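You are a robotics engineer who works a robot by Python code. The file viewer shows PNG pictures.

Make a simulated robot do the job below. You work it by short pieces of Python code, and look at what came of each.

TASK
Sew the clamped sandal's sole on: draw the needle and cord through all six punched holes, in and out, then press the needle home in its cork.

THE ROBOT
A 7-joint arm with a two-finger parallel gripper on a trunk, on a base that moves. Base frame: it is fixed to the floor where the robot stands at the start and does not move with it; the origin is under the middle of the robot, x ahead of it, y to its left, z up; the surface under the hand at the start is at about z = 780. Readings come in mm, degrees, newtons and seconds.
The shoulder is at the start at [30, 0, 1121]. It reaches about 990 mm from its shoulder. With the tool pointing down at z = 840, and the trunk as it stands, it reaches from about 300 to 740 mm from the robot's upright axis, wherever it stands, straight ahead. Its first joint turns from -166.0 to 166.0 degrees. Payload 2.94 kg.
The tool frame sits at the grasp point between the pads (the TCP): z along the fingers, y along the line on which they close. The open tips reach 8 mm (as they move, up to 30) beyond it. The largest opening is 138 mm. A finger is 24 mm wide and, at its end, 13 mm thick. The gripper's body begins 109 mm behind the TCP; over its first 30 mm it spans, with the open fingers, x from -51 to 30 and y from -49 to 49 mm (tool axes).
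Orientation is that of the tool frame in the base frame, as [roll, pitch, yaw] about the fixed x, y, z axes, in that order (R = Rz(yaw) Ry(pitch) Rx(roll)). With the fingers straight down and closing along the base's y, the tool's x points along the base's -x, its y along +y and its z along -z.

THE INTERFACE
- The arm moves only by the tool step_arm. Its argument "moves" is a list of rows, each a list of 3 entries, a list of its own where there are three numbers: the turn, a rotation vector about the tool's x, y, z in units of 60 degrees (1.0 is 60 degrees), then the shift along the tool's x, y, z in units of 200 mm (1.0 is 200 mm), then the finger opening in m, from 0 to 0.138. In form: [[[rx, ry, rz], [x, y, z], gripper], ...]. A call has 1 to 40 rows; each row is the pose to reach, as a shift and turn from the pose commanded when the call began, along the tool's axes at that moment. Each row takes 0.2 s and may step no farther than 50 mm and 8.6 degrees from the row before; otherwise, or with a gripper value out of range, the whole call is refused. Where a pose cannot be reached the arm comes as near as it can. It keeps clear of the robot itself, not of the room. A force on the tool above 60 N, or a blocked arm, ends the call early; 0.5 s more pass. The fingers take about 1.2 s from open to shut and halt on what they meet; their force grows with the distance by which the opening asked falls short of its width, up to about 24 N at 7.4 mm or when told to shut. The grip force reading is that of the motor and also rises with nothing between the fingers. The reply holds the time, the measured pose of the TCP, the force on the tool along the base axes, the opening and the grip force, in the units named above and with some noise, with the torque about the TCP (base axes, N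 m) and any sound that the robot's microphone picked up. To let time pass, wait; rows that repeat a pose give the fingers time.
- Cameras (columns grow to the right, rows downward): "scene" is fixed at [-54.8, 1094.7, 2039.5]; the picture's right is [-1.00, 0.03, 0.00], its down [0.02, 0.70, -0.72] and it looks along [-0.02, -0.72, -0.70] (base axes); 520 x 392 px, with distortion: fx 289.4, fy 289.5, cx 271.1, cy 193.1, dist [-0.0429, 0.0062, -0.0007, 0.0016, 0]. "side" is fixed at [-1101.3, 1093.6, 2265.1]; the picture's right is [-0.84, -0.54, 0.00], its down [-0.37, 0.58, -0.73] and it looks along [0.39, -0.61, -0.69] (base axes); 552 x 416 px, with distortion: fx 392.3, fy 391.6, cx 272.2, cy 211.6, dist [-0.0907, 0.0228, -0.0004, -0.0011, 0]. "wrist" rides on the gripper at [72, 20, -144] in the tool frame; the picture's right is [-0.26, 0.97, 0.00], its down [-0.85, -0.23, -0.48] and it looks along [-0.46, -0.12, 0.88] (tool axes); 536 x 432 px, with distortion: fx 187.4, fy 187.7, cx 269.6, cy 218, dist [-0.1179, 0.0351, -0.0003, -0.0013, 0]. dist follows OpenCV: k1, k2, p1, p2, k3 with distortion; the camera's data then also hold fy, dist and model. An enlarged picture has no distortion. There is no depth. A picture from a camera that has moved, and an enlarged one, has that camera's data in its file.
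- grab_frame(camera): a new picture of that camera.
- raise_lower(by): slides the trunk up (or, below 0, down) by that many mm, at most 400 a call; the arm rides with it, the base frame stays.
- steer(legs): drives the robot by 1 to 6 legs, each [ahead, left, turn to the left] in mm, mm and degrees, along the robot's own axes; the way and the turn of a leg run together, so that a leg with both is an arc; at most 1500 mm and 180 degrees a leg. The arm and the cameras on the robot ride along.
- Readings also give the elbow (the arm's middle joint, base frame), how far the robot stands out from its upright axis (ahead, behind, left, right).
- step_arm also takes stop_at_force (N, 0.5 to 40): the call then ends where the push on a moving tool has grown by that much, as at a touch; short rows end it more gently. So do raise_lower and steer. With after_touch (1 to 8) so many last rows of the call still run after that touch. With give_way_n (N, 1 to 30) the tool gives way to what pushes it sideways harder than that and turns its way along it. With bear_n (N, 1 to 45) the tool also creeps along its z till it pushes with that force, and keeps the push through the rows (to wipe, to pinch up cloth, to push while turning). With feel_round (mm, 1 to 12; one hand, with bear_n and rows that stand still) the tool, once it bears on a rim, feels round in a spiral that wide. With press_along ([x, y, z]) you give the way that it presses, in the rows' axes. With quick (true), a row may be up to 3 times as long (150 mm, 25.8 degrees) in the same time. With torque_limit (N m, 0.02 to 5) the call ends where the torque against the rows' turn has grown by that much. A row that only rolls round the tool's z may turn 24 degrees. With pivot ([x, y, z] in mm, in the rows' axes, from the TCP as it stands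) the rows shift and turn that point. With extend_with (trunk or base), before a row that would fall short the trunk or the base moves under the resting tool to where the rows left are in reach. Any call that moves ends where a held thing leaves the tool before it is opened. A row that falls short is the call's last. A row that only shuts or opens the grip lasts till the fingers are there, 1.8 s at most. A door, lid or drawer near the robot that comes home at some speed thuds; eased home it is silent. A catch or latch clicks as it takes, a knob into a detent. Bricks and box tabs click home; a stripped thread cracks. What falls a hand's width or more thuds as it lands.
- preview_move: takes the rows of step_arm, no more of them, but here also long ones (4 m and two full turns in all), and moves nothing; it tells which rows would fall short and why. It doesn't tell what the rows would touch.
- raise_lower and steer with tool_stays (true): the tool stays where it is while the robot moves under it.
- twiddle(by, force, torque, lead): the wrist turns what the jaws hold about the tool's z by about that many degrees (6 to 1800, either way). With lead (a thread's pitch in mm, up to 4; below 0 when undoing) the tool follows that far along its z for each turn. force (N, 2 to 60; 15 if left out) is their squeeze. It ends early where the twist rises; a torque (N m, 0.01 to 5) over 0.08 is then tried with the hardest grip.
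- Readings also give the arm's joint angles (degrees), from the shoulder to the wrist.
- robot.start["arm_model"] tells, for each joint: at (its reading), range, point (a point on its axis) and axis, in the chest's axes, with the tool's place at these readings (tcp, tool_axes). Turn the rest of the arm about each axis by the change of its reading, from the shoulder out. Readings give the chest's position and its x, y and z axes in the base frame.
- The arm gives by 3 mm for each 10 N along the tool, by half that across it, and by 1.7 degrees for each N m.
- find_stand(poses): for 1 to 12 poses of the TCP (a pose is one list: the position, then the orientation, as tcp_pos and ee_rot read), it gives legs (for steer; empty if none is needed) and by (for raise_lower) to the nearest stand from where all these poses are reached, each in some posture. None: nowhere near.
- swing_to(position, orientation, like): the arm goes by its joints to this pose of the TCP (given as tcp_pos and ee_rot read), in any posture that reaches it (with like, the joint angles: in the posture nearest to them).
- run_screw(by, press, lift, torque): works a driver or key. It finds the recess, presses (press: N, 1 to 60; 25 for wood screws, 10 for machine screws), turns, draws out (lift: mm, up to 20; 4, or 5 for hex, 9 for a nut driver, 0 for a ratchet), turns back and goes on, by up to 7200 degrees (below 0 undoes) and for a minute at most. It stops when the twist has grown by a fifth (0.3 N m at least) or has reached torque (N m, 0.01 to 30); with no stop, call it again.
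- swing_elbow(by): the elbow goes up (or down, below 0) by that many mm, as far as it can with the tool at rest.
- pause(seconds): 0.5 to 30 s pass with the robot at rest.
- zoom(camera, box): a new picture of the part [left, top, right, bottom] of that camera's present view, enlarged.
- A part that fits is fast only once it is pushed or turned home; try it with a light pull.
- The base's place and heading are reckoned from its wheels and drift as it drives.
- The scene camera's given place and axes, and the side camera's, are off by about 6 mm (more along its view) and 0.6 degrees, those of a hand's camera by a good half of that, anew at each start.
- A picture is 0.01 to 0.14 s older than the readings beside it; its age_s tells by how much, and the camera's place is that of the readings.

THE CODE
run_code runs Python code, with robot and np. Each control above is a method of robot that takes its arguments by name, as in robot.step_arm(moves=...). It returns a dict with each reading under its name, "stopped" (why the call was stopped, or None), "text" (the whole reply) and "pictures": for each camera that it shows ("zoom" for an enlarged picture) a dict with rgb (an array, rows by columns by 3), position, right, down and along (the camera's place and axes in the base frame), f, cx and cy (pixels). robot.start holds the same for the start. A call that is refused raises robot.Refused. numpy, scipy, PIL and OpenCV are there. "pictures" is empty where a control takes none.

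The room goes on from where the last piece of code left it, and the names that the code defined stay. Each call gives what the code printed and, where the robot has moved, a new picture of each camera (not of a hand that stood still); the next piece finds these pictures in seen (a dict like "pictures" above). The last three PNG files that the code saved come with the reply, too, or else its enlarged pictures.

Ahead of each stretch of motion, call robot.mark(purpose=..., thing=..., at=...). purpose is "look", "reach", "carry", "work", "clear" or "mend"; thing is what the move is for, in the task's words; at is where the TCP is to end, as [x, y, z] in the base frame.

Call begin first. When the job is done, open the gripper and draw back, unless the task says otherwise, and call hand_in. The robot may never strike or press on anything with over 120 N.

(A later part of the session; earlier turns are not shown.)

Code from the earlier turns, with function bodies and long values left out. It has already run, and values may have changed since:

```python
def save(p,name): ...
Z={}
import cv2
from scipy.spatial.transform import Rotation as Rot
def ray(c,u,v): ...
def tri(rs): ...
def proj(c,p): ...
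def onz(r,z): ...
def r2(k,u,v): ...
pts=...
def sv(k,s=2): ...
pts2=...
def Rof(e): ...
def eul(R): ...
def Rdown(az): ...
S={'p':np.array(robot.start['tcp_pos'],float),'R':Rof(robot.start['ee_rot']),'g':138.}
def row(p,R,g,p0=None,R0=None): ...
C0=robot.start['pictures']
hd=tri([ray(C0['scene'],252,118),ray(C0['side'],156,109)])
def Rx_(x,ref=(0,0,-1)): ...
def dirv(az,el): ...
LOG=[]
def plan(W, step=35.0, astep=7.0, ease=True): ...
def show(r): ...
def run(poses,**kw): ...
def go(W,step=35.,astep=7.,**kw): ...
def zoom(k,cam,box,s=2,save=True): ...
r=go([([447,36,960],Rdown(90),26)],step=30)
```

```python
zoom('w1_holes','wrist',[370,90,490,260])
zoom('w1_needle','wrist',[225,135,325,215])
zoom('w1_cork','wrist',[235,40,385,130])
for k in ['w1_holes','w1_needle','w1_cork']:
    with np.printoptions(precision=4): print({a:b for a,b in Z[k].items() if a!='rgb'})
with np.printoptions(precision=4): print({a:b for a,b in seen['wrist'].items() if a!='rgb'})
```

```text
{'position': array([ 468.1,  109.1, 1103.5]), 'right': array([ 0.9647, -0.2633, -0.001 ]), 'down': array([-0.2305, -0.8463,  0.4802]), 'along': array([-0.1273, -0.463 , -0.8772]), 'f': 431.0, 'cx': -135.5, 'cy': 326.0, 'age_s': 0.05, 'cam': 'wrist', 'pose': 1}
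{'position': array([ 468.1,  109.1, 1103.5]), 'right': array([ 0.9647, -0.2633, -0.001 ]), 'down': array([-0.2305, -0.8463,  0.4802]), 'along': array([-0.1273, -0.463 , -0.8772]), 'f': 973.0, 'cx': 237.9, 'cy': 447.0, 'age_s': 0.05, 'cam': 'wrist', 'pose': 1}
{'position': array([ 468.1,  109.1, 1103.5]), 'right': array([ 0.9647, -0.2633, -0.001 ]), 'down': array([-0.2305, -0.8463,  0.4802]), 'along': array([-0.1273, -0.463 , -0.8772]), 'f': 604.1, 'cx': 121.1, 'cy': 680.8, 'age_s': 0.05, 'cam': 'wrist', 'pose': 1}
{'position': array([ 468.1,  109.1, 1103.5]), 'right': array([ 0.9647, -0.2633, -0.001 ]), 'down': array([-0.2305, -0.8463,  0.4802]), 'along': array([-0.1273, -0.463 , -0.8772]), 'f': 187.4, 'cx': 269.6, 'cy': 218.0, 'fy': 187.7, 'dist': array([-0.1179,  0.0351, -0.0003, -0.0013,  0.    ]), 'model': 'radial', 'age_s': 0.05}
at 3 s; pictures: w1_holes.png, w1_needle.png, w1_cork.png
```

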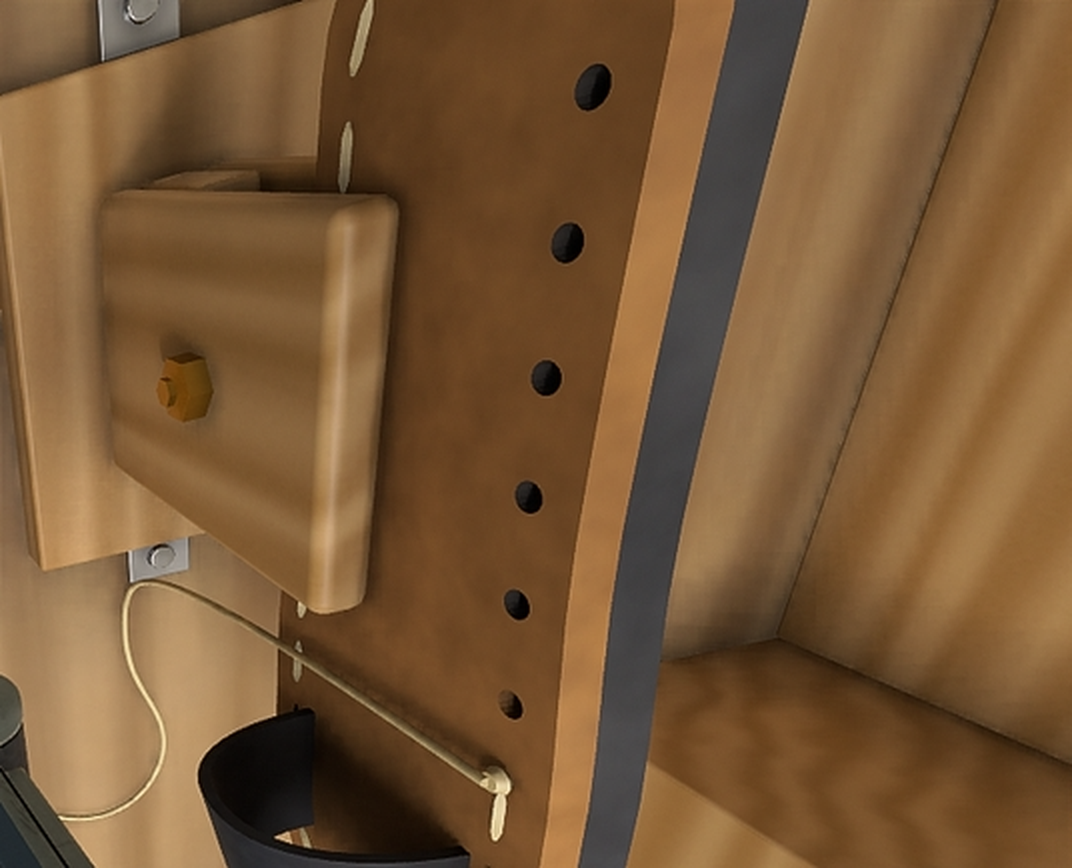

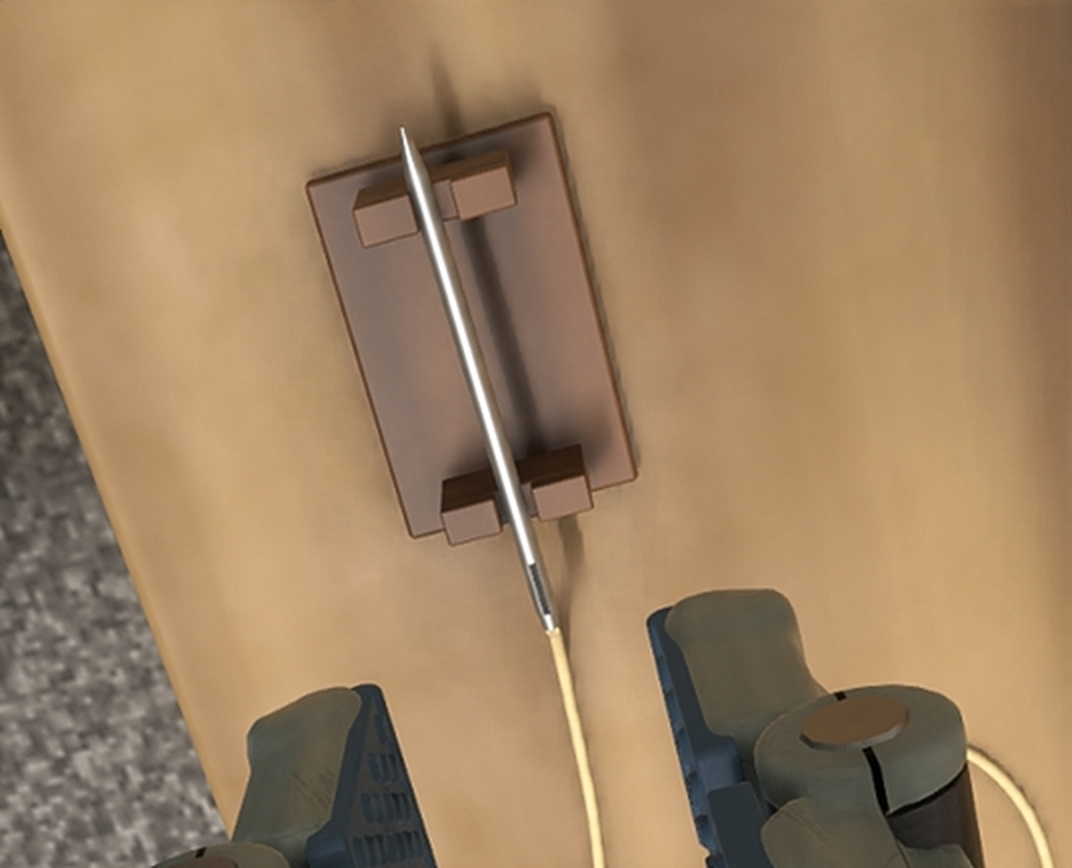

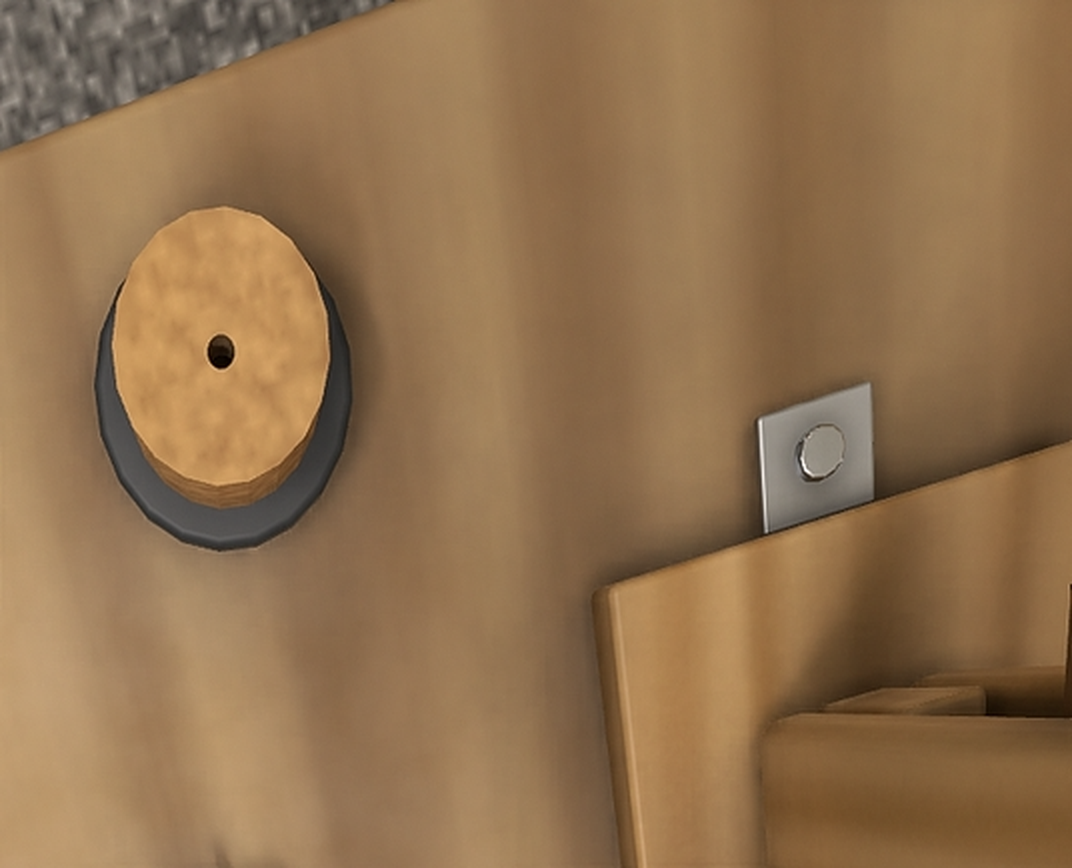

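```python
from scipy.optimize import least_squares
OBS={}
def add(n,k,u,v): OBS.setdefault(n,{})[k]=(u,v)
for n,l in pts.items():
    if n in('basecorner','basecorner2'): continue
    for k,uv in zip(['s_sole','d_sole','w_sole'],l):
        if uv: add(n,k,*uv)
for n in ['needle_eye','needle_tip','cork','sign_tl','sign_tr','sign_br','sign_bl','sign2_bl','sign2_tl']:
    for a in pts2[n]: add(n,*a)
for n,uv in {'h6':(593,87),'h5':(568,243),'h4':(546,377.5),'h3':(528.5,496.5),'h2':(517,604.5),'h1':(511,705),'knot':(497,780),'nut':(164,392),'boltR':(162,556)}.items(): add(n,'w1_holes',*uv)
add('boltR','w_sole',229,396)
add('needle_tip','w1_needle',402,127);add('needle_eye','w1_needle',552,631)
add('cork','w1_cork',221,352);add('boltL','w1_cork',824,451)
for n,a,b in [('rest_a',(307,185),(392,350)),('rest_b',(550,113),(409,506)),('rest_c',(636,477),(189,569)),('rest_d',(412,537),(167,414)),
              ('post_a',(386,220),(396,405)),('post_b',(483,192),(401,471)),('post_c',(562,497),(218,521)),('post_d',(472,522),(211,459))]:
    add(n,'w1_needle',*a);add(n,'w_needle',*b)
CAL={c:np.zeros(6) for c in('scene','side','wrist')};PE={}
def camM(z):
    M=np.c_[z['right'],z['down'],z['along']];U,_,V=np.linalg.svd(M);return U@V
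def corr(z,cal=None,pe=None):
    cal=CAL if cal is None else cal;pe=PE if pe is None else pe
    M=z.get('M')
    if M is None: M=z['M']=camM(z)
    c=cal[z['cam']]
    if z['cam']=='wrist': c=c+pe.get(z['pose'],0)
    return z['position']+M@c[:3],M@cv2.Rodrigues(np.radians(c[3:]))[0]
def cray(k,u,v,s=2):
    z=Z[k];o,M=corr(z);u=(u+.5)/s-.5;v=(v+.5)/s-.5
    d=M@np.array([(u-z['cx'])/z['f'],(v-z['cy'])/z['f'],1]);return o,d/np.linalg.norm(d)
def cproj(k,p,s=2):
    z=Z[k];o,M=corr(z);q=(np.array(p,float)-o)@M
    return (np.stack([z['cx']+z['f']*q[...,0]/q[...,2],z['cy']+z['f']*q[...,1]/q[...,2]],-1)+.5)*s-.5
PT={}
def BA(verbose=True):
    names=[n for n in OBS if len(OBS[n])>1]
    keys=sorted({k for n in names for k in OBS[n]})
    poses=sorted({Z[k]['pose'] for k in keys if Z[k]['cam']=='wrist'})
    x0=np.r_[np.concatenate([CAL[c] for c in CAL]),np.concatenate([PE.get(p,np.zeros(6)) for p in poses]),np.concatenate([tri([cray(k,*uv) for k,uv in OBS[n].items()])[0] for n in names])]
    sig=np.r_[[4,4,8,.4,.4,.4]*2,[2,2,3,.25,.25,.25],[.3,.3,.3,.06,.06,.06]*len(poses)]
    def un(x):
        return {c:x[6*i:6*i+6] for i,c in enumerate(CAL)},{p:x[18+6*i:24+6*i] for i,p in enumerate(poses)},dict(zip(names,x[len(sig):].reshape(-1,3)))
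    def f(x):
        cal,pe,P=un(x);res=[x[:len(sig)]/sig];cc={k:corr(Z[k],cal,pe) for k in keys}
        for n in names:
            for k,uv in OBS[n].items():
                o,M=cc[k];q=(P[n]-o)@M;z=Z[k]
                res.append(((np.array([z['cx']+z['f']*q[0]/q[2],z['cy']+z['f']*q[1]/q[2]])+.5)*2-.5-uv)/1.2)
        return np.concatenate(res)
    s=least_squares(f,x0,loss='soft_l1',f_scale=2,x_scale='jac')
    cal,pe,P=un(s.x);CAL.update(cal);PE.update(pe);PT.update(P)
    sd=np.sqrt(np.diag(np.linalg.inv(s.jac.T@s.jac)));sc,_,sP=un(sd)
    if verbose:
        with np.printoptions(precision=2):
            for c in CAL: print(c,CAL[c],sc[c])
            for p in pe: print('pose',p,pe[p])
        for n in names: print(n,P[n],'+-',sP[n],'res',[round(float(np.linalg.norm(cproj(k,P[n])-uv)),1) for k,uv in OBS[n].items()])
BA()
```

```text
scene [-1.6   1.8  -0.28 -0.04  0.03 -0.11] [3.47 3.38 4.32 0.13 0.13 0.15]
side [-0.34 -1.64  9.12 -0.    0.09 -0.11] [3.79 3.7  6.14 0.12 0.1  0.15]
wrist [-5.01 -1.7  -3.2   0.06 -0.1  -0.05] [1.23 1.47 2.63 0.09 0.14 0.17]
pose 0 [-0.05  0.03 -0.06 -0.01  0.01 -0.03]
pose 1 [-0.02 -0.07  0.03  0.02 -0.01  0.03]
knot [583.2 -27.7 966.7] +- [0.7 0.6 3. ] res [1.6, 0.9, 0.6, 1.4]
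h1 [584.9 -10.8 964.9] +- [0.6 0.6 3. ] res [0.7, 0.5, 0.3, 0.2]
h2 [585.    9.8 962.1] +- [0.6 0.7 3. ] res [0.7, 0.3, 0.2, 0.3]
h3 [585.   30.6 960.5] +- [0.7 0.7 3. ] res [0.5, 0.4, 0.1, 0.3]
h4 [585.   51.3 959.9] +- [0.7 0.7 3. ] res [0.4, 0.1, 0.3, 0.3]
h5 [585.5  71.7 958.9] +- [1.  0.8 3.1] res [1.0, 0.4, 0.4]
h6 [585.2  92.6 959. ] +- [0.9 0.8 3.1] res [0.5, 0.2, 0.2]
boltL [594.3 126.3 787.3] +- [0.9 0.9 3.3] res [0.4, 2.2, 1.1, 1.4]
nut [564.1  34.5 867. ] +- [0.8 0.7 3.2] res [2.4, 4.2, 0.5, 2.5]
needle_eye [444.9  -1.1 802.2] +- [0.8 0.8 3.2] res [2.2, 1.9, 0.9, 1.9]
needle_tip [442.8  80.  801.9] +- [0.8 0.8 3.2] res [0.9, 0.9, 2.0, 0.5]
cork [474.4 169.2 821.9] +- [1.  0.9 3.1] res [0.8, 1.1, 0.7, 0.6]
sign_tl [ 945.4  204.1 1087.6] +- [3.7 2.6 4.2] res [0.2, 0.3]
sign_tr [ 945.  -153.8 1088.4] +- [3.9 3.7 4.4] res [0.1, 0.1]
sign_br [ 845.8 -152.8  917.9] +- [3.5 3.4 4.8] res [0.6, 0.6]
sign_bl [850.2 200.9 914.4] +- [3.2 2.4 4.4] res [0.2, 0.2]
sign2_bl [ 753.8 -173.4  916.6] +- [3.2 3.3 4.6] res [0.4, 0.4]
sign2_tl [ 901.6 -171.9 1176. ] +- [3.6 3.6 4.2] res [0.9, 1.0]
boltR [594.4 -57.3 786.2] +- [0.9 0.8 3.3] res [0.1, 0.1]
rest_a [424.9  73.9 785. ] +- [0.9 0.8 3.3] res [0.2, 0.3]
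rest_b [464.   74.2 785.6] +- [0.8 0.8 3.3] res [0.5, 0.7]
rest_c [464.1  14.7 784.1] +- [0.8 0.8 3.2] res [0.6, 1.0]
rest_d [424.6  14.6 784.3] +- [0.8 0.8 3.2] res [0.2, 0.2]
post_a [436.7  68.4 802.8] +- [0.8 0.8 3.2] res [1.1, 2.0]
post_b [451.9  68.3 802.6] +- [0.8 0.8 3.2] res [0.8, 1.3]
post_c [451.8  20.3 802.5] +- [0.8 0.8 3.2] res [0.2, 0.3]
post_d [436.8  20.4 803.2] +- [0.8 0.8 3.2] res [1.1, 1.9]
at 3 s; pictures: none, as the robot has not moved
```

```python
def zat(k,cam,p,w=None,save=True):
    c=seen[cam] if cam=='wrist' else C0[cam]
    if cam=='wrist': c=robot.grab_frame(camera='wrist')['pictures']['wrist']
    u,v=proj(c,p);H,Wd=c['rgb'].shape[:2]
    w=w or Wd/6;h=w*H/Wd
    return zoom(k,cam,[max(0,u-w/2),max(0,v-h/2),min(Wd,u+w/2),min(H,v+h/2)],save=save)
zat('s1','scene',[500,36,940]);zat('d1','side',[500,36,940]);zat('w1_f','wrist',[448,36,945],w=100)
```

```text
at 3 s; pictures: s1.png, d1.png, w1_f.png
```

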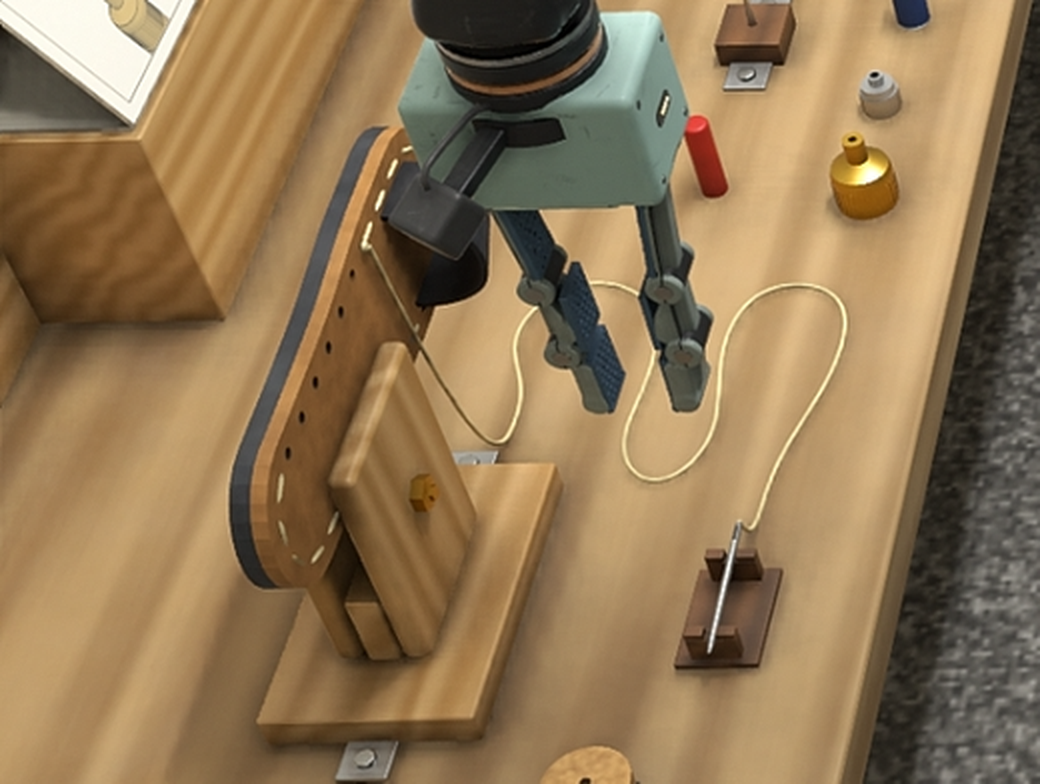

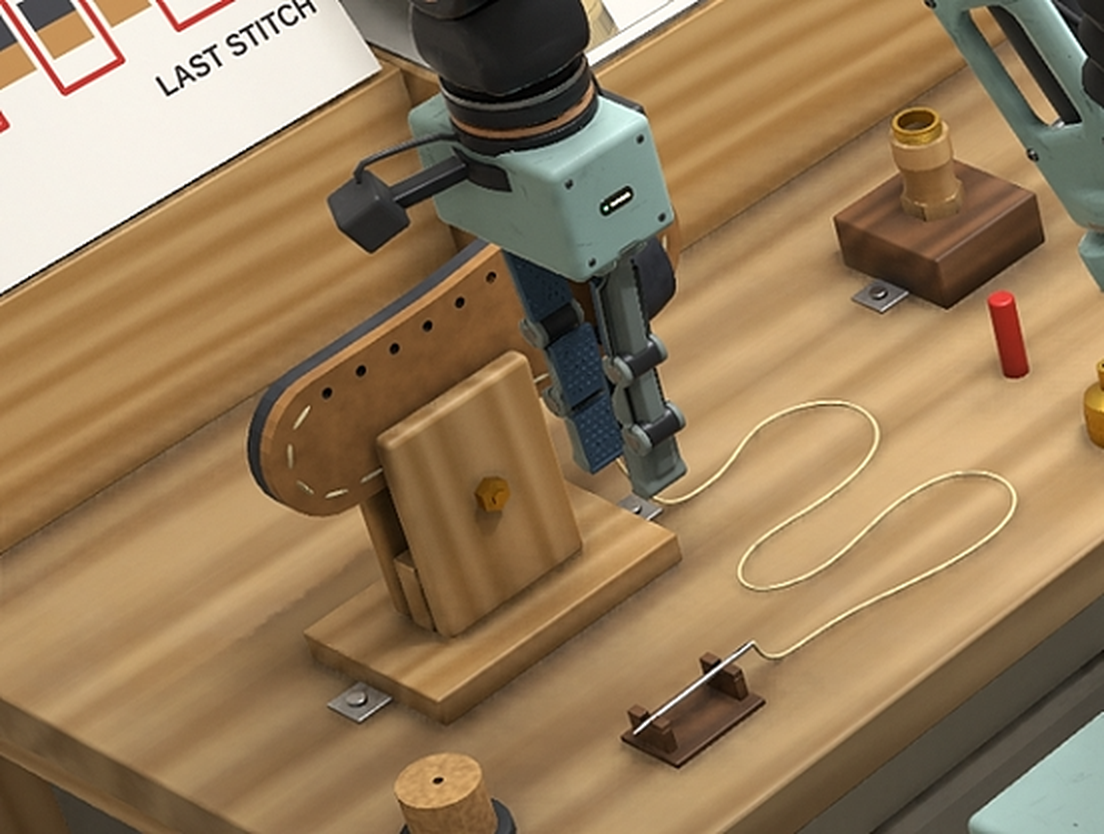

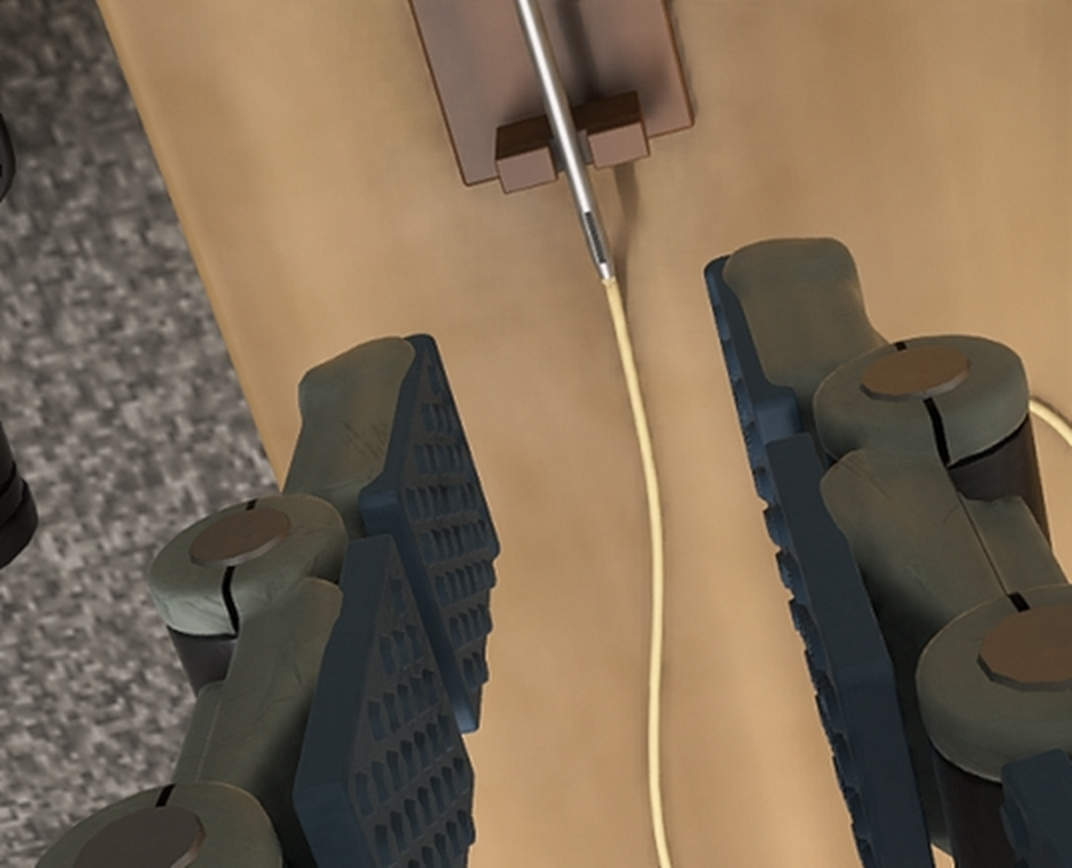

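```python
for n,l in {'fA':[('s1',613,411),('d1',592,474),('w1_f',705,262)],'fB':[('s1',671,410),('w1_f',433,335)],'fC':[('s1',626,373),('d1',622,453)],
 'pinA':[('s1',560,355),('w1_f',916,373)],'pinB':[('s1',683,354),('d1',637,440),('w1_f',240,535)]}.items():
    for a in l: add(n,*a)
BA()
def tool(p,r=None):
    r=r or S['r'];return (np.array(p)-r['tcp_pos'])@Rof(r['ee_rot'])
for n in ['fA','fB','fC','pinA','pinB']: print(n,tool(PT[n]))
```

```text
scene [-0.52  3.28 -0.78  0.02  0.   -0.11] [3.32 3.38 4.26 0.13 0.13 0.14]
side [-1.52 -1.56  7.95  0.03  0.13 -0.18] [3.83 3.62 6.01 0.11 0.1  0.15]
wrist [-4.94 -1.22 -3.18  0.09 -0.09 -0.16] [1.1  1.41 2.58 0.09 0.13 0.16]
pose 0 [-0.05  0.03 -0.05 -0.02  0.01 -0.03]
pose 1 [-0.02 -0.06  0.02  0.02 -0.01  0.02]
knot [583.2 -27.7 966.9] +- [0.6 0.6 3. ] res [1.7, 1.1, 0.5, 1.6]
h1 [584.8 -10.8 965.1] +- [0.6 0.6 3. ] res [0.7, 0.4, 0.4, 0.2]
h2 [584.9   9.8 962.3] +- [0.6 0.7 3. ] res [0.5, 0.4, 0.1, 0.3]
h3 [584.9  30.6 960.8] +- [0.6 0.7 3. ] res [0.3, 0.5, 0.1, 0.3]
h4 [584.8  51.3 960.1] +- [0.7 0.7 3. ] res [0.5, 0.2, 0.3, 0.4]
h5 [585.5  71.6 958.9] +- [1.  0.8 3. ] res [1.3, 0.5, 0.5]
h6 [585.1  92.5 959. ] +- [0.9 0.8 3. ] res [0.8, 0.1, 0.3]
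boltL [594.  126.3 787.4] +- [0.9 0.8 3.2] res [0.3, 2.5, 1.3, 1.5]
nut [564.   34.5 867.2] +- [0.7 0.7 3.1] res [2.3, 4.1, 0.5, 2.4]
needle_eye [444.8  -1.4 802.3] +- [0.8 0.8 3.2] res [2.3, 1.6, 1.0, 1.9]
needle_tip [442.6  79.8 802. ] +- [0.8 0.8 3.1] res [1.0, 0.9, 2.0, 0.5]
cork [474.1 169.  821.8] +- [0.9 0.8 3.1] res [1.0, 1.5, 0.7, 0.6]
sign_tl [ 945.6  204.3 1087.3] +- [3.7 2.6 4.1] res [0.1, 0.1]
sign_tr [ 945.1 -153.5 1088.7] +- [3.9 3.7 4.4] res [0.2, 0.2]
sign_br [ 846. -153.  918.] +- [3.5 3.4 4.7] res [0.6, 0.6]
sign_bl [850.4 200.8 914. ] +- [3.2 2.4 4.4] res [0.3, 0.3]
sign2_bl [ 753.8 -173.5  916.9] +- [3.2 3.3 4.5] res [0.4, 0.4]
sign2_tl [ 901.5 -171.4 1176.5] +- [3.6 3.6 4.1] res [0.8, 0.9]
boltR [594.5 -57.3 786.2] +- [0.9 0.8 3.3] res [0.1, 0.1]
rest_a [424.7  73.7 785.1] +- [0.8 0.8 3.2] res [0.3, 0.4]
rest_b [463.8  74.  785.7] +- [0.8 0.8 3.2] res [0.4, 0.7]
rest_c [464.   14.5 784.2] +- [0.7 0.8 3.2] res [0.6, 1.0]
rest_d [424.5  14.4 784.4] +- [0.8 0.8 3.2] res [0.2, 0.3]
post_a [436.5  68.1 802.9] +- [0.8 0.8 3.2] res [1.1, 2.0]
post_b [451.8  68.  802.8] +- [0.8 0.8 3.2] res [0.7, 1.3]
post_c [451.7  20.1 802.6] +- [0.7 0.8 3.1] res [0.2, 0.3]
post_d [436.7  20.1 803.4] +- [0.8 0.8 3.1] res [1.2, 2.0]
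fA [462.1  47.3 933.6] +- [0.8 0.8 3. ] res [0.3, 1.3, 0.3]
fB [436.   47.  933.8] +- [0.8 1.  3.1] res [1.6, 0.3]
fC [459.1  30.1 938. ] +- [1.3 1.3 3.3] res [3.2, 3.7]
pinA [475.6  49.4 971.7] +- [0.9 1.1 3.2] res [0.7, 0.1]
pinB [422.3  48.3 969.3] +- [0.8 0.9 3. ] res [1.2, 4.0, 0.6]
fA [11.9 14.  26.9]
fB [ 11.5 -12.1  26.6]
fC [-5.4 11.  22.5]
pinA [ 13.8  27.5 -11.3]
pinB [ 12.7 -25.9  -8.8]
at 3 s; pictures: none, as the robot has not moved
```

```python
robot.mark(purpose='reach',thing='needle',at=[443,38,821])
r=go([([443,38,846],Rdown(91),18)],step=25)
zat('w2_needle','wrist',[444,45,801],w=130);zoom('w2_cork','wrist',[225,0,425,110]);zat('s2','scene',[480,60,830])
```

```text
t 4.6 stop None pos [441.8, 38.1, 845.0] rot [-179.7, 0.0, 90.7] F [-0.1, -0.4, 0.2] T [0.0, 0.0, -0.03] w 18.1 gf 0.1 q [-16.5, 32.5, -13.2, 119.8, 14.5, 29.5, 81.7]
cmd [443.  38. 846.] [180.   0.  91.]
at 5 s; pictures: scene, wrist, side, w2_needle.png, w2_cork.png, s2.png
```

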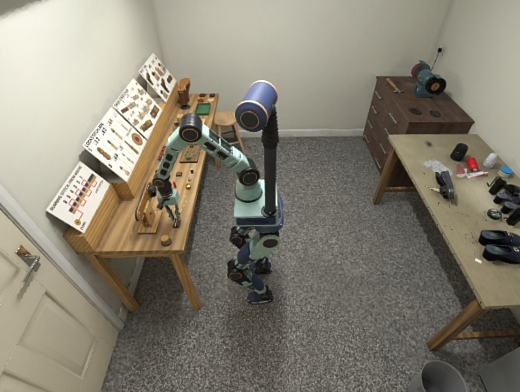

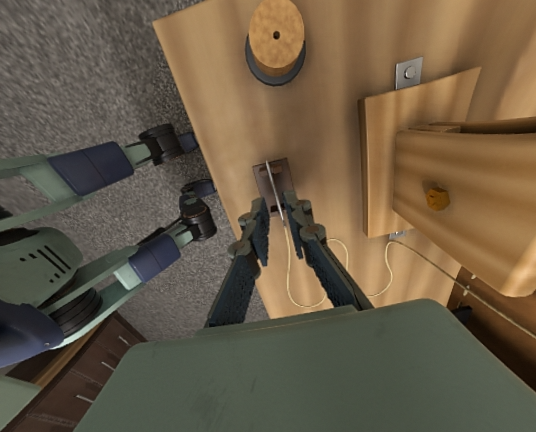

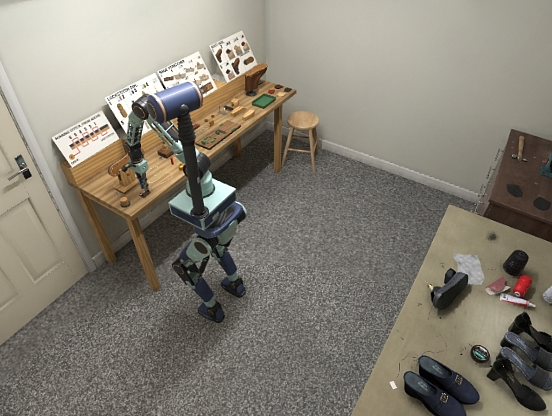

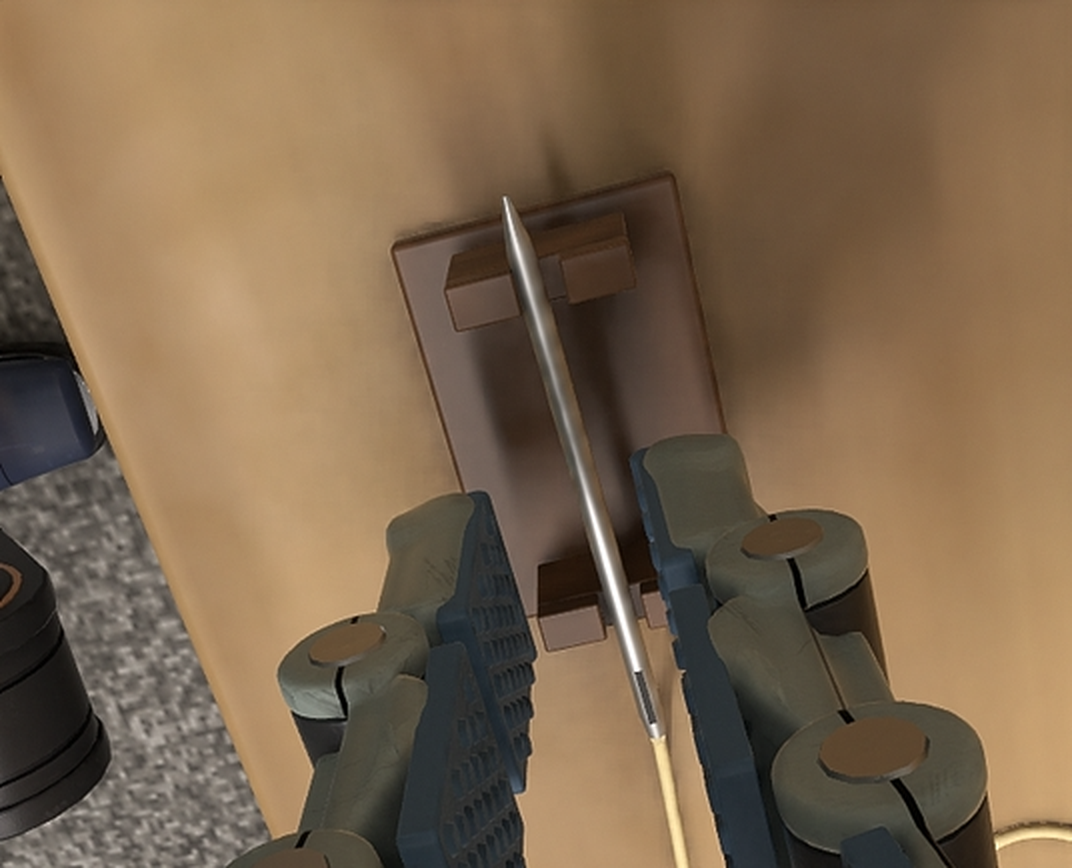

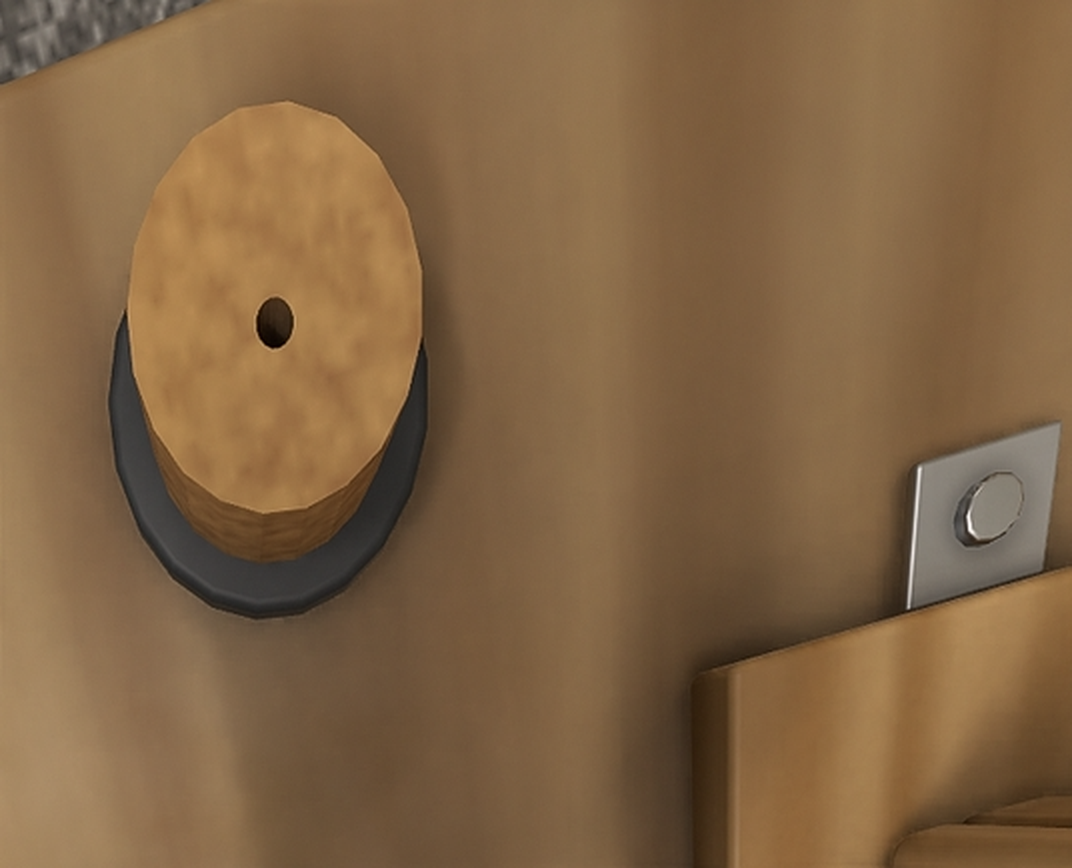

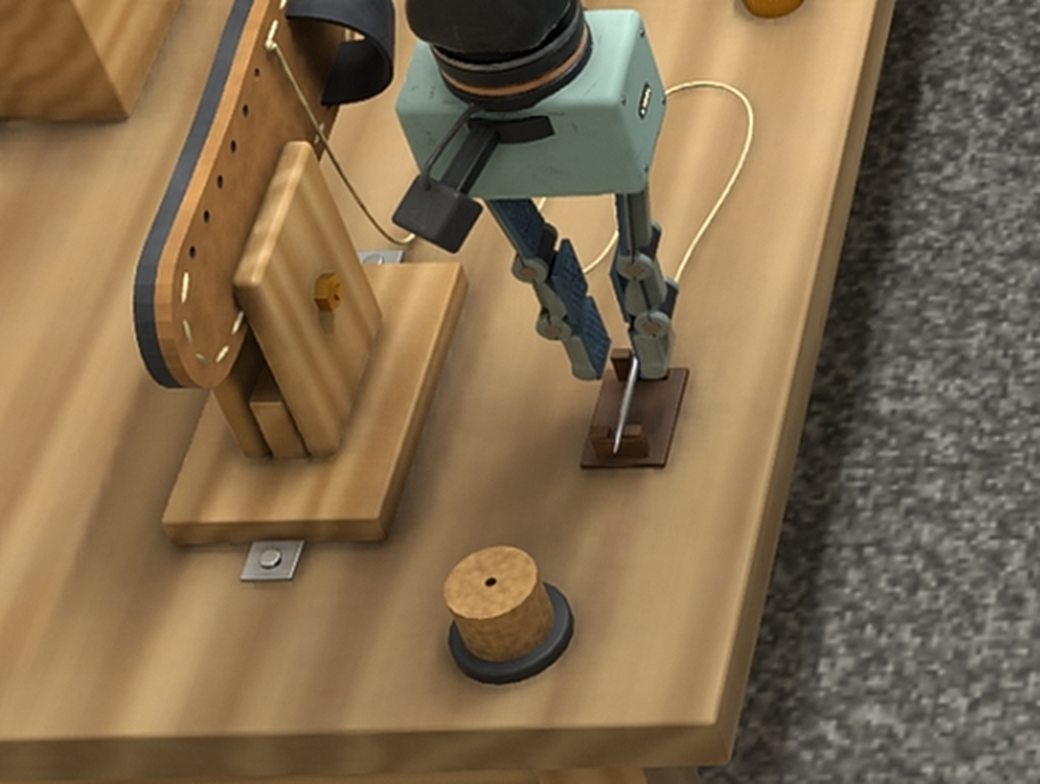

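```python
for n,uv in {'needle_tip':(505,196),'needle_eye':(657,740),'rest_a':(392,245),'rest_b':(674,173),'post_a':(484,302),'post_b':(599,270),'post_d':(573,628),'fA2':(630,453),'fB2':(489,491)}.items(): add(n,'w2_needle',*uv)
add('cork','w2_cork',275,322);add('boltL','w2_cork',993,507)
add('fA2','s2',600,379);add('fB2','s2',639,377);add('cork','s2',490.5,581.5)
del OBS['fC'],OBS['nut'],OBS['pinB']['d1']
BA()
for n in ['fA2','fB2','needle_tip','needle_eye','post_d']: print(n,tool(PT[n]))
print([onz(cray('w2_needle',*uv),PT['post_d'][2]) for uv in [(540,618),(600,606),(455,331),(518,316)]])
def onx(r,x):
    o,d=r; return o+d*(x-o[0])/d[0]
for uv,uv2 in [((611,375),(713,400)),((563,650),(657,690)),((661,120),(779,110))]:
    a=onx(cray('w1_holes',*uv),PT['h4'][0]);print(a,onz(cray('w1_holes',*uv2),a[2]))
print(onx(cray('w1_holes',546,360),585)-onx(cray('w1_holes',546,396),585))
```

```text
scene [-0.99  2.69 -3.92 -0.08  0.07 -0.02] [3.33 3.32 3.93 0.13 0.13 0.14]
side [ 0.84 -1.79  4.46 -0.09  0.09  0.  ] [3.76 3.68 5.26 0.11 0.1  0.15]
wrist [-6.03 -1.93 -2.81  0.13 -0.03  0.07] [1.02 1.44 2.58 0.09 0.12 0.16]
pose 0 [-0.06  0.03 -0.04 -0.02 -0.   -0.02]
pose 1 [ 0.16 -0.46  0.05  0.05 -0.02  0.05]
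pose 2 [-0.19  0.34 -0.04 -0.02  0.02 -0.03]
knot [583.3 -27.9 965.5] +- [0.6 0.6 2.9] res [1.4, 0.6, 0.5, 1.1]
h1 [585.  -10.9 963.7] +- [0.6 0.6 2.9] res [0.5, 0.8, 0.5, 0.4]
h2 [585.2   9.7 960.8] +- [0.6 0.6 2.9] res [0.8, 0.3, 0.1, 0.3]
h3 [585.2  30.6 959.2] +- [0.6 0.7 2.9] res [0.5, 0.6, 0.2, 0.4]
h4 [585.3  51.4 958.6] +- [0.6 0.7 2.9] res [0.4, 0.2, 0.3, 0.3]
h5 [585.7  72.  957.8] +- [0.9 0.8 3. ] res [0.9, 0.4, 0.4]
h6 [585.3  93.  958. ] +- [0.9 0.8 2.9] res [0.4, 0.1, 0.1]
boltL [594.7 126.9 785.6] +- [0.9 0.8 3.1] res [0.6, 1.9, 0.8, 3.2, 1.0]
needle_eye [444.5  -0.5 800.9] +- [0.7 0.7 3. ] res [2.6, 2.4, 1.0, 0.7, 1.3]
needle_tip [442.8  80.9 800.4] +- [0.8 0.8 3. ] res [1.0, 0.9, 1.9, 0.5, 0.2]
cork [474.6 170.  820.8] +- [0.9 0.8 3. ] res [1.3, 0.9, 1.1, 0.9, 0.4, 0.7]
sign_tl [ 946.9  203.8 1087. ] +- [3.6 2.6 4.1] res [0.3, 0.3]
sign_tr [ 946.  -155.  1087.3] +- [3.8 3.6 4.3] res [0.3, 0.3]
sign_br [ 846.4 -153.4  916.5] +- [3.5 3.4 4.6] res [0.4, 0.4]
sign_bl [851.2 201.2 913.6] +- [3.2 2.4 4.3] res [0.2, 0.2]
sign2_bl [ 754.1 -173.9  915.2] +- [3.2 3.3 4.5] res [0.2, 0.2]
sign2_tl [ 902.5 -173.3 1175. ] +- [3.6 3.6 4.1] res [0.8, 0.9]
boltR [594.4 -57.1 784.8] +- [0.9 0.8 3.2] res [0.4, 0.3]
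rest_a [424.7  74.9 782.6] +- [0.8 0.8 3.1] res [1.6, 0.7, 1.2]
rest_b [464.2  75.  783.8] +- [0.7 0.7 3.1] res [0.5, 1.1, 0.7]
rest_c [464.   15.3 782.4] +- [0.7 0.7 3.1] res [0.5, 0.8]
rest_d [424.5  15.3 782.5] +- [0.7 0.8 3.1] res [0.2, 0.3]
post_a [436.8  69.1 801.4] +- [0.8 0.8 3. ] res [0.4, 2.5, 1.0]
post_b [451.9  69.1 800.6] +- [0.7 0.7 3. ] res [1.1, 1.3, 0.6]
post_c [451.7  20.9 800.8] +- [0.7 0.7 3. ] res [0.2, 0.2]
post_d [436.7  21.  801.7] +- [0.7 0.7 3. ] res [0.5, 2.2, 0.6]
fA [461.8  48.4 932.6] +- [0.8 0.8 2.9] res [0.7, 1.0, 0.2]
fB [435.7  48.3 933.3] +- [0.8 0.9 3.1] res [1.4, 0.3]
pinA [475.1  50.7 971.6] +- [0.9 1.1 3.1] res [0.5, 0.1]
pinB [422.1  50.  969.3] +- [0.8 1.  3. ] res [1.4, 0.2]
fA2 [451.   51.5 819.7] +- [0.7 0.9 3.3] res [0.2, 0.7]
fB2 [433.1  50.9 819.5] +- [0.8 0.9 3.2] res [0.0, 0.1]
fA2 [13.3  9.5 25.3]
fB2 [12.9 -8.4 25.6]
needle_tip [42.7  1.7 44.6]
needle_eye [-38.7   2.5  44. ]
post_d [-17.   -5.1  43.4]
[array([432.6,  23.7, 801.7]), array([441.3,  23.4, 801.7]), array([432.3,  66.4, 801.7]), array([440.6,  66.3, 801.7])]
[585.3  54.  969.9] [601.1  45.8 969.9]
[585.3   5.8 971.5] [603.   -7.6 971.5]
[585.3  88.2 969.5] [600.1  85.2 969.5]
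[ 0.   5.7 -1.2]
at 5 s; pictures: none, as the robot has not moved
```

```python
robot.mark(purpose='reach',thing='needle',at=[444,38,821])
r=go([([444.5,37.5,821.5],Rdown(91.2),14,12),([444.5,37.5,821.5],None,0)])
zat('w3_needle','wrist',[444,45,801],w=130);zat('s3','scene',[480,60,830]);zat('d3','side',[480,60,830])
```

```text
t 6.2 stop None pos [444.2, 37.2, 823.4] rot [180.0, 0.0, 91.3] F [0.3, -0.7, -0.3] T [0.02, 0.0, -0.02] w 2.7 gf 20.4 q [-15.2, 35.8, -11.8, 119.4, 15.7, 26.2, 80.2]
cmd [444.5  37.5 821.5] [-180.     0.    91.2]
at 6 s; pictures: scene, wrist, side, w3_needle.png, s3.png, d3.png
```

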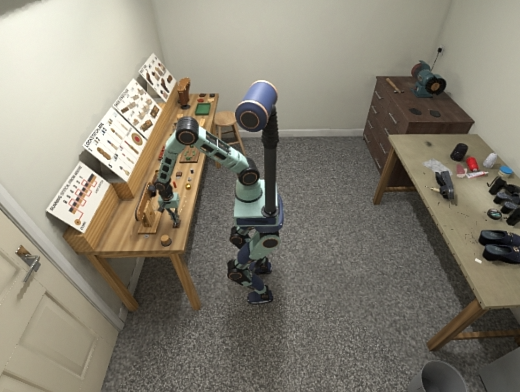

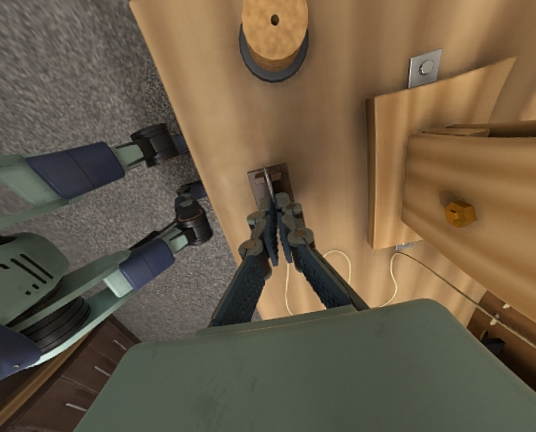

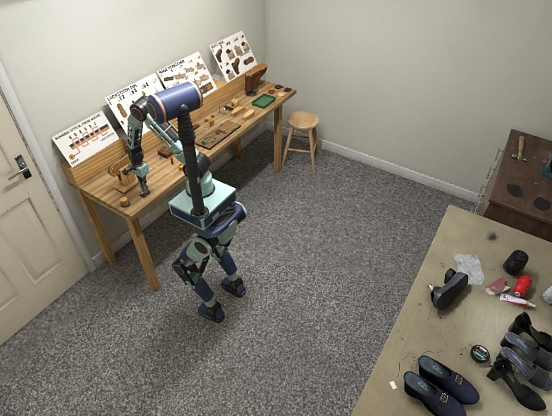

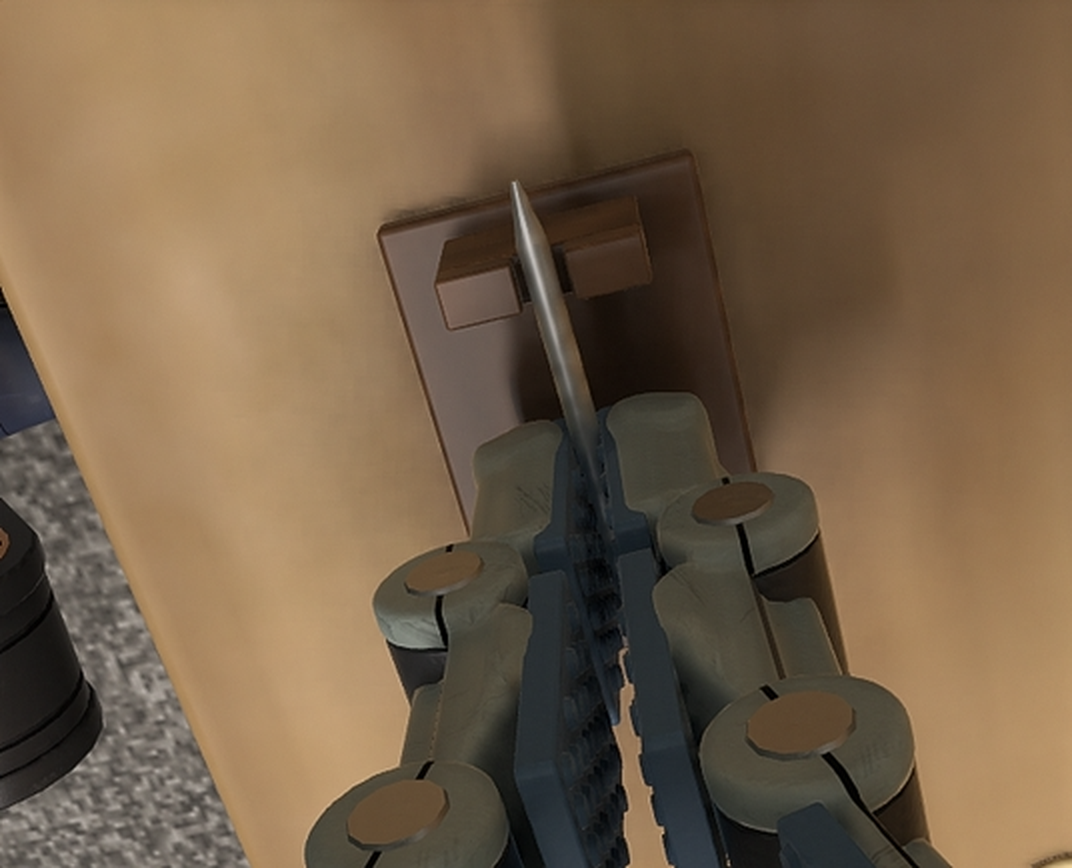

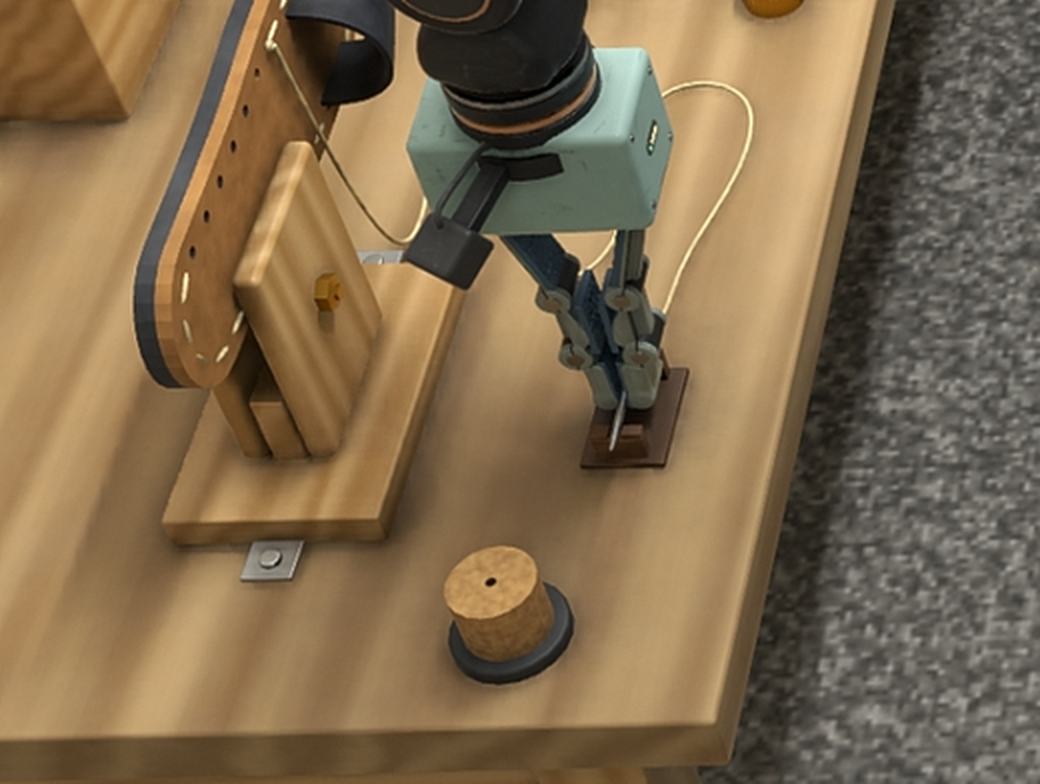

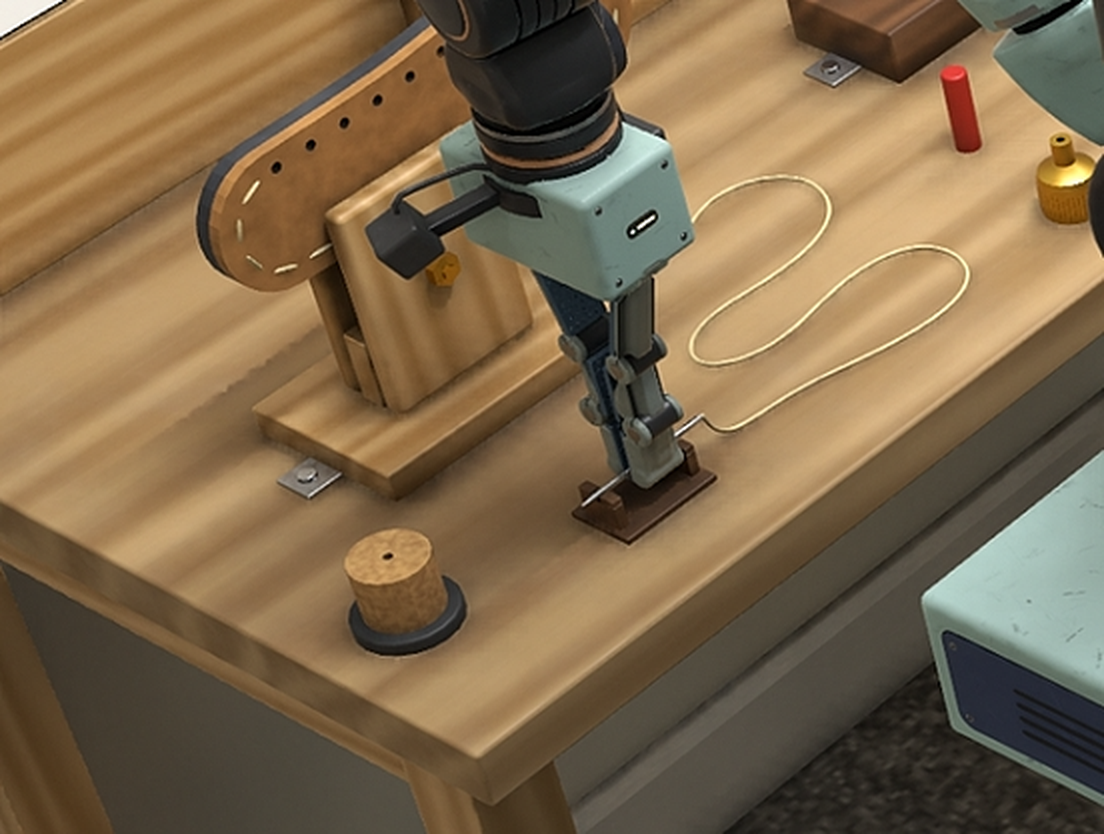

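```python
for n,uv in {'tip3':(514,180),'rest_a':(379,229),'rest_b':(691,151),'post_a':(479,298),'post_b':(609,264)}.items(): add(n,'w3_needle',*uv)
add('tip3','s3',611,450);add('tip3','d3',583,506)
r3=S['r']
robot.mark(purpose='carry',thing='needle to hole 1',at=[528,-11,984])
r=go([([444.5,37.5,850],Rdown(91),0,15),([465,20,930],Rdown(55),0),([500,-5,978],Rdown(12),0),([528,-11,984],Rdown(0),0,15)],step=25,astep=6.5)
zat('w4','wrist',[570,-11,964],w=130);zat('s4','scene',[560,0,940]);zat('d4','side',[560,0,940])
```

```text
t 10.0 stop None pos [530.4, -10.6, 983.6] rot [-179.9, 0.2, 0.2] F [-0.3, 0.4, 0.1] T [0.0, -0.01, -0.03] w 2.7 gf 21.1 q [-28.7, 32.3, -40.4, 97.9, 24.0, 58.9, 159.9]
cmd [528. -11. 984.] [180.   0.   0.]
at 11 s; pictures: scene, wrist, side, w4.png, s4.png, d4.png
```

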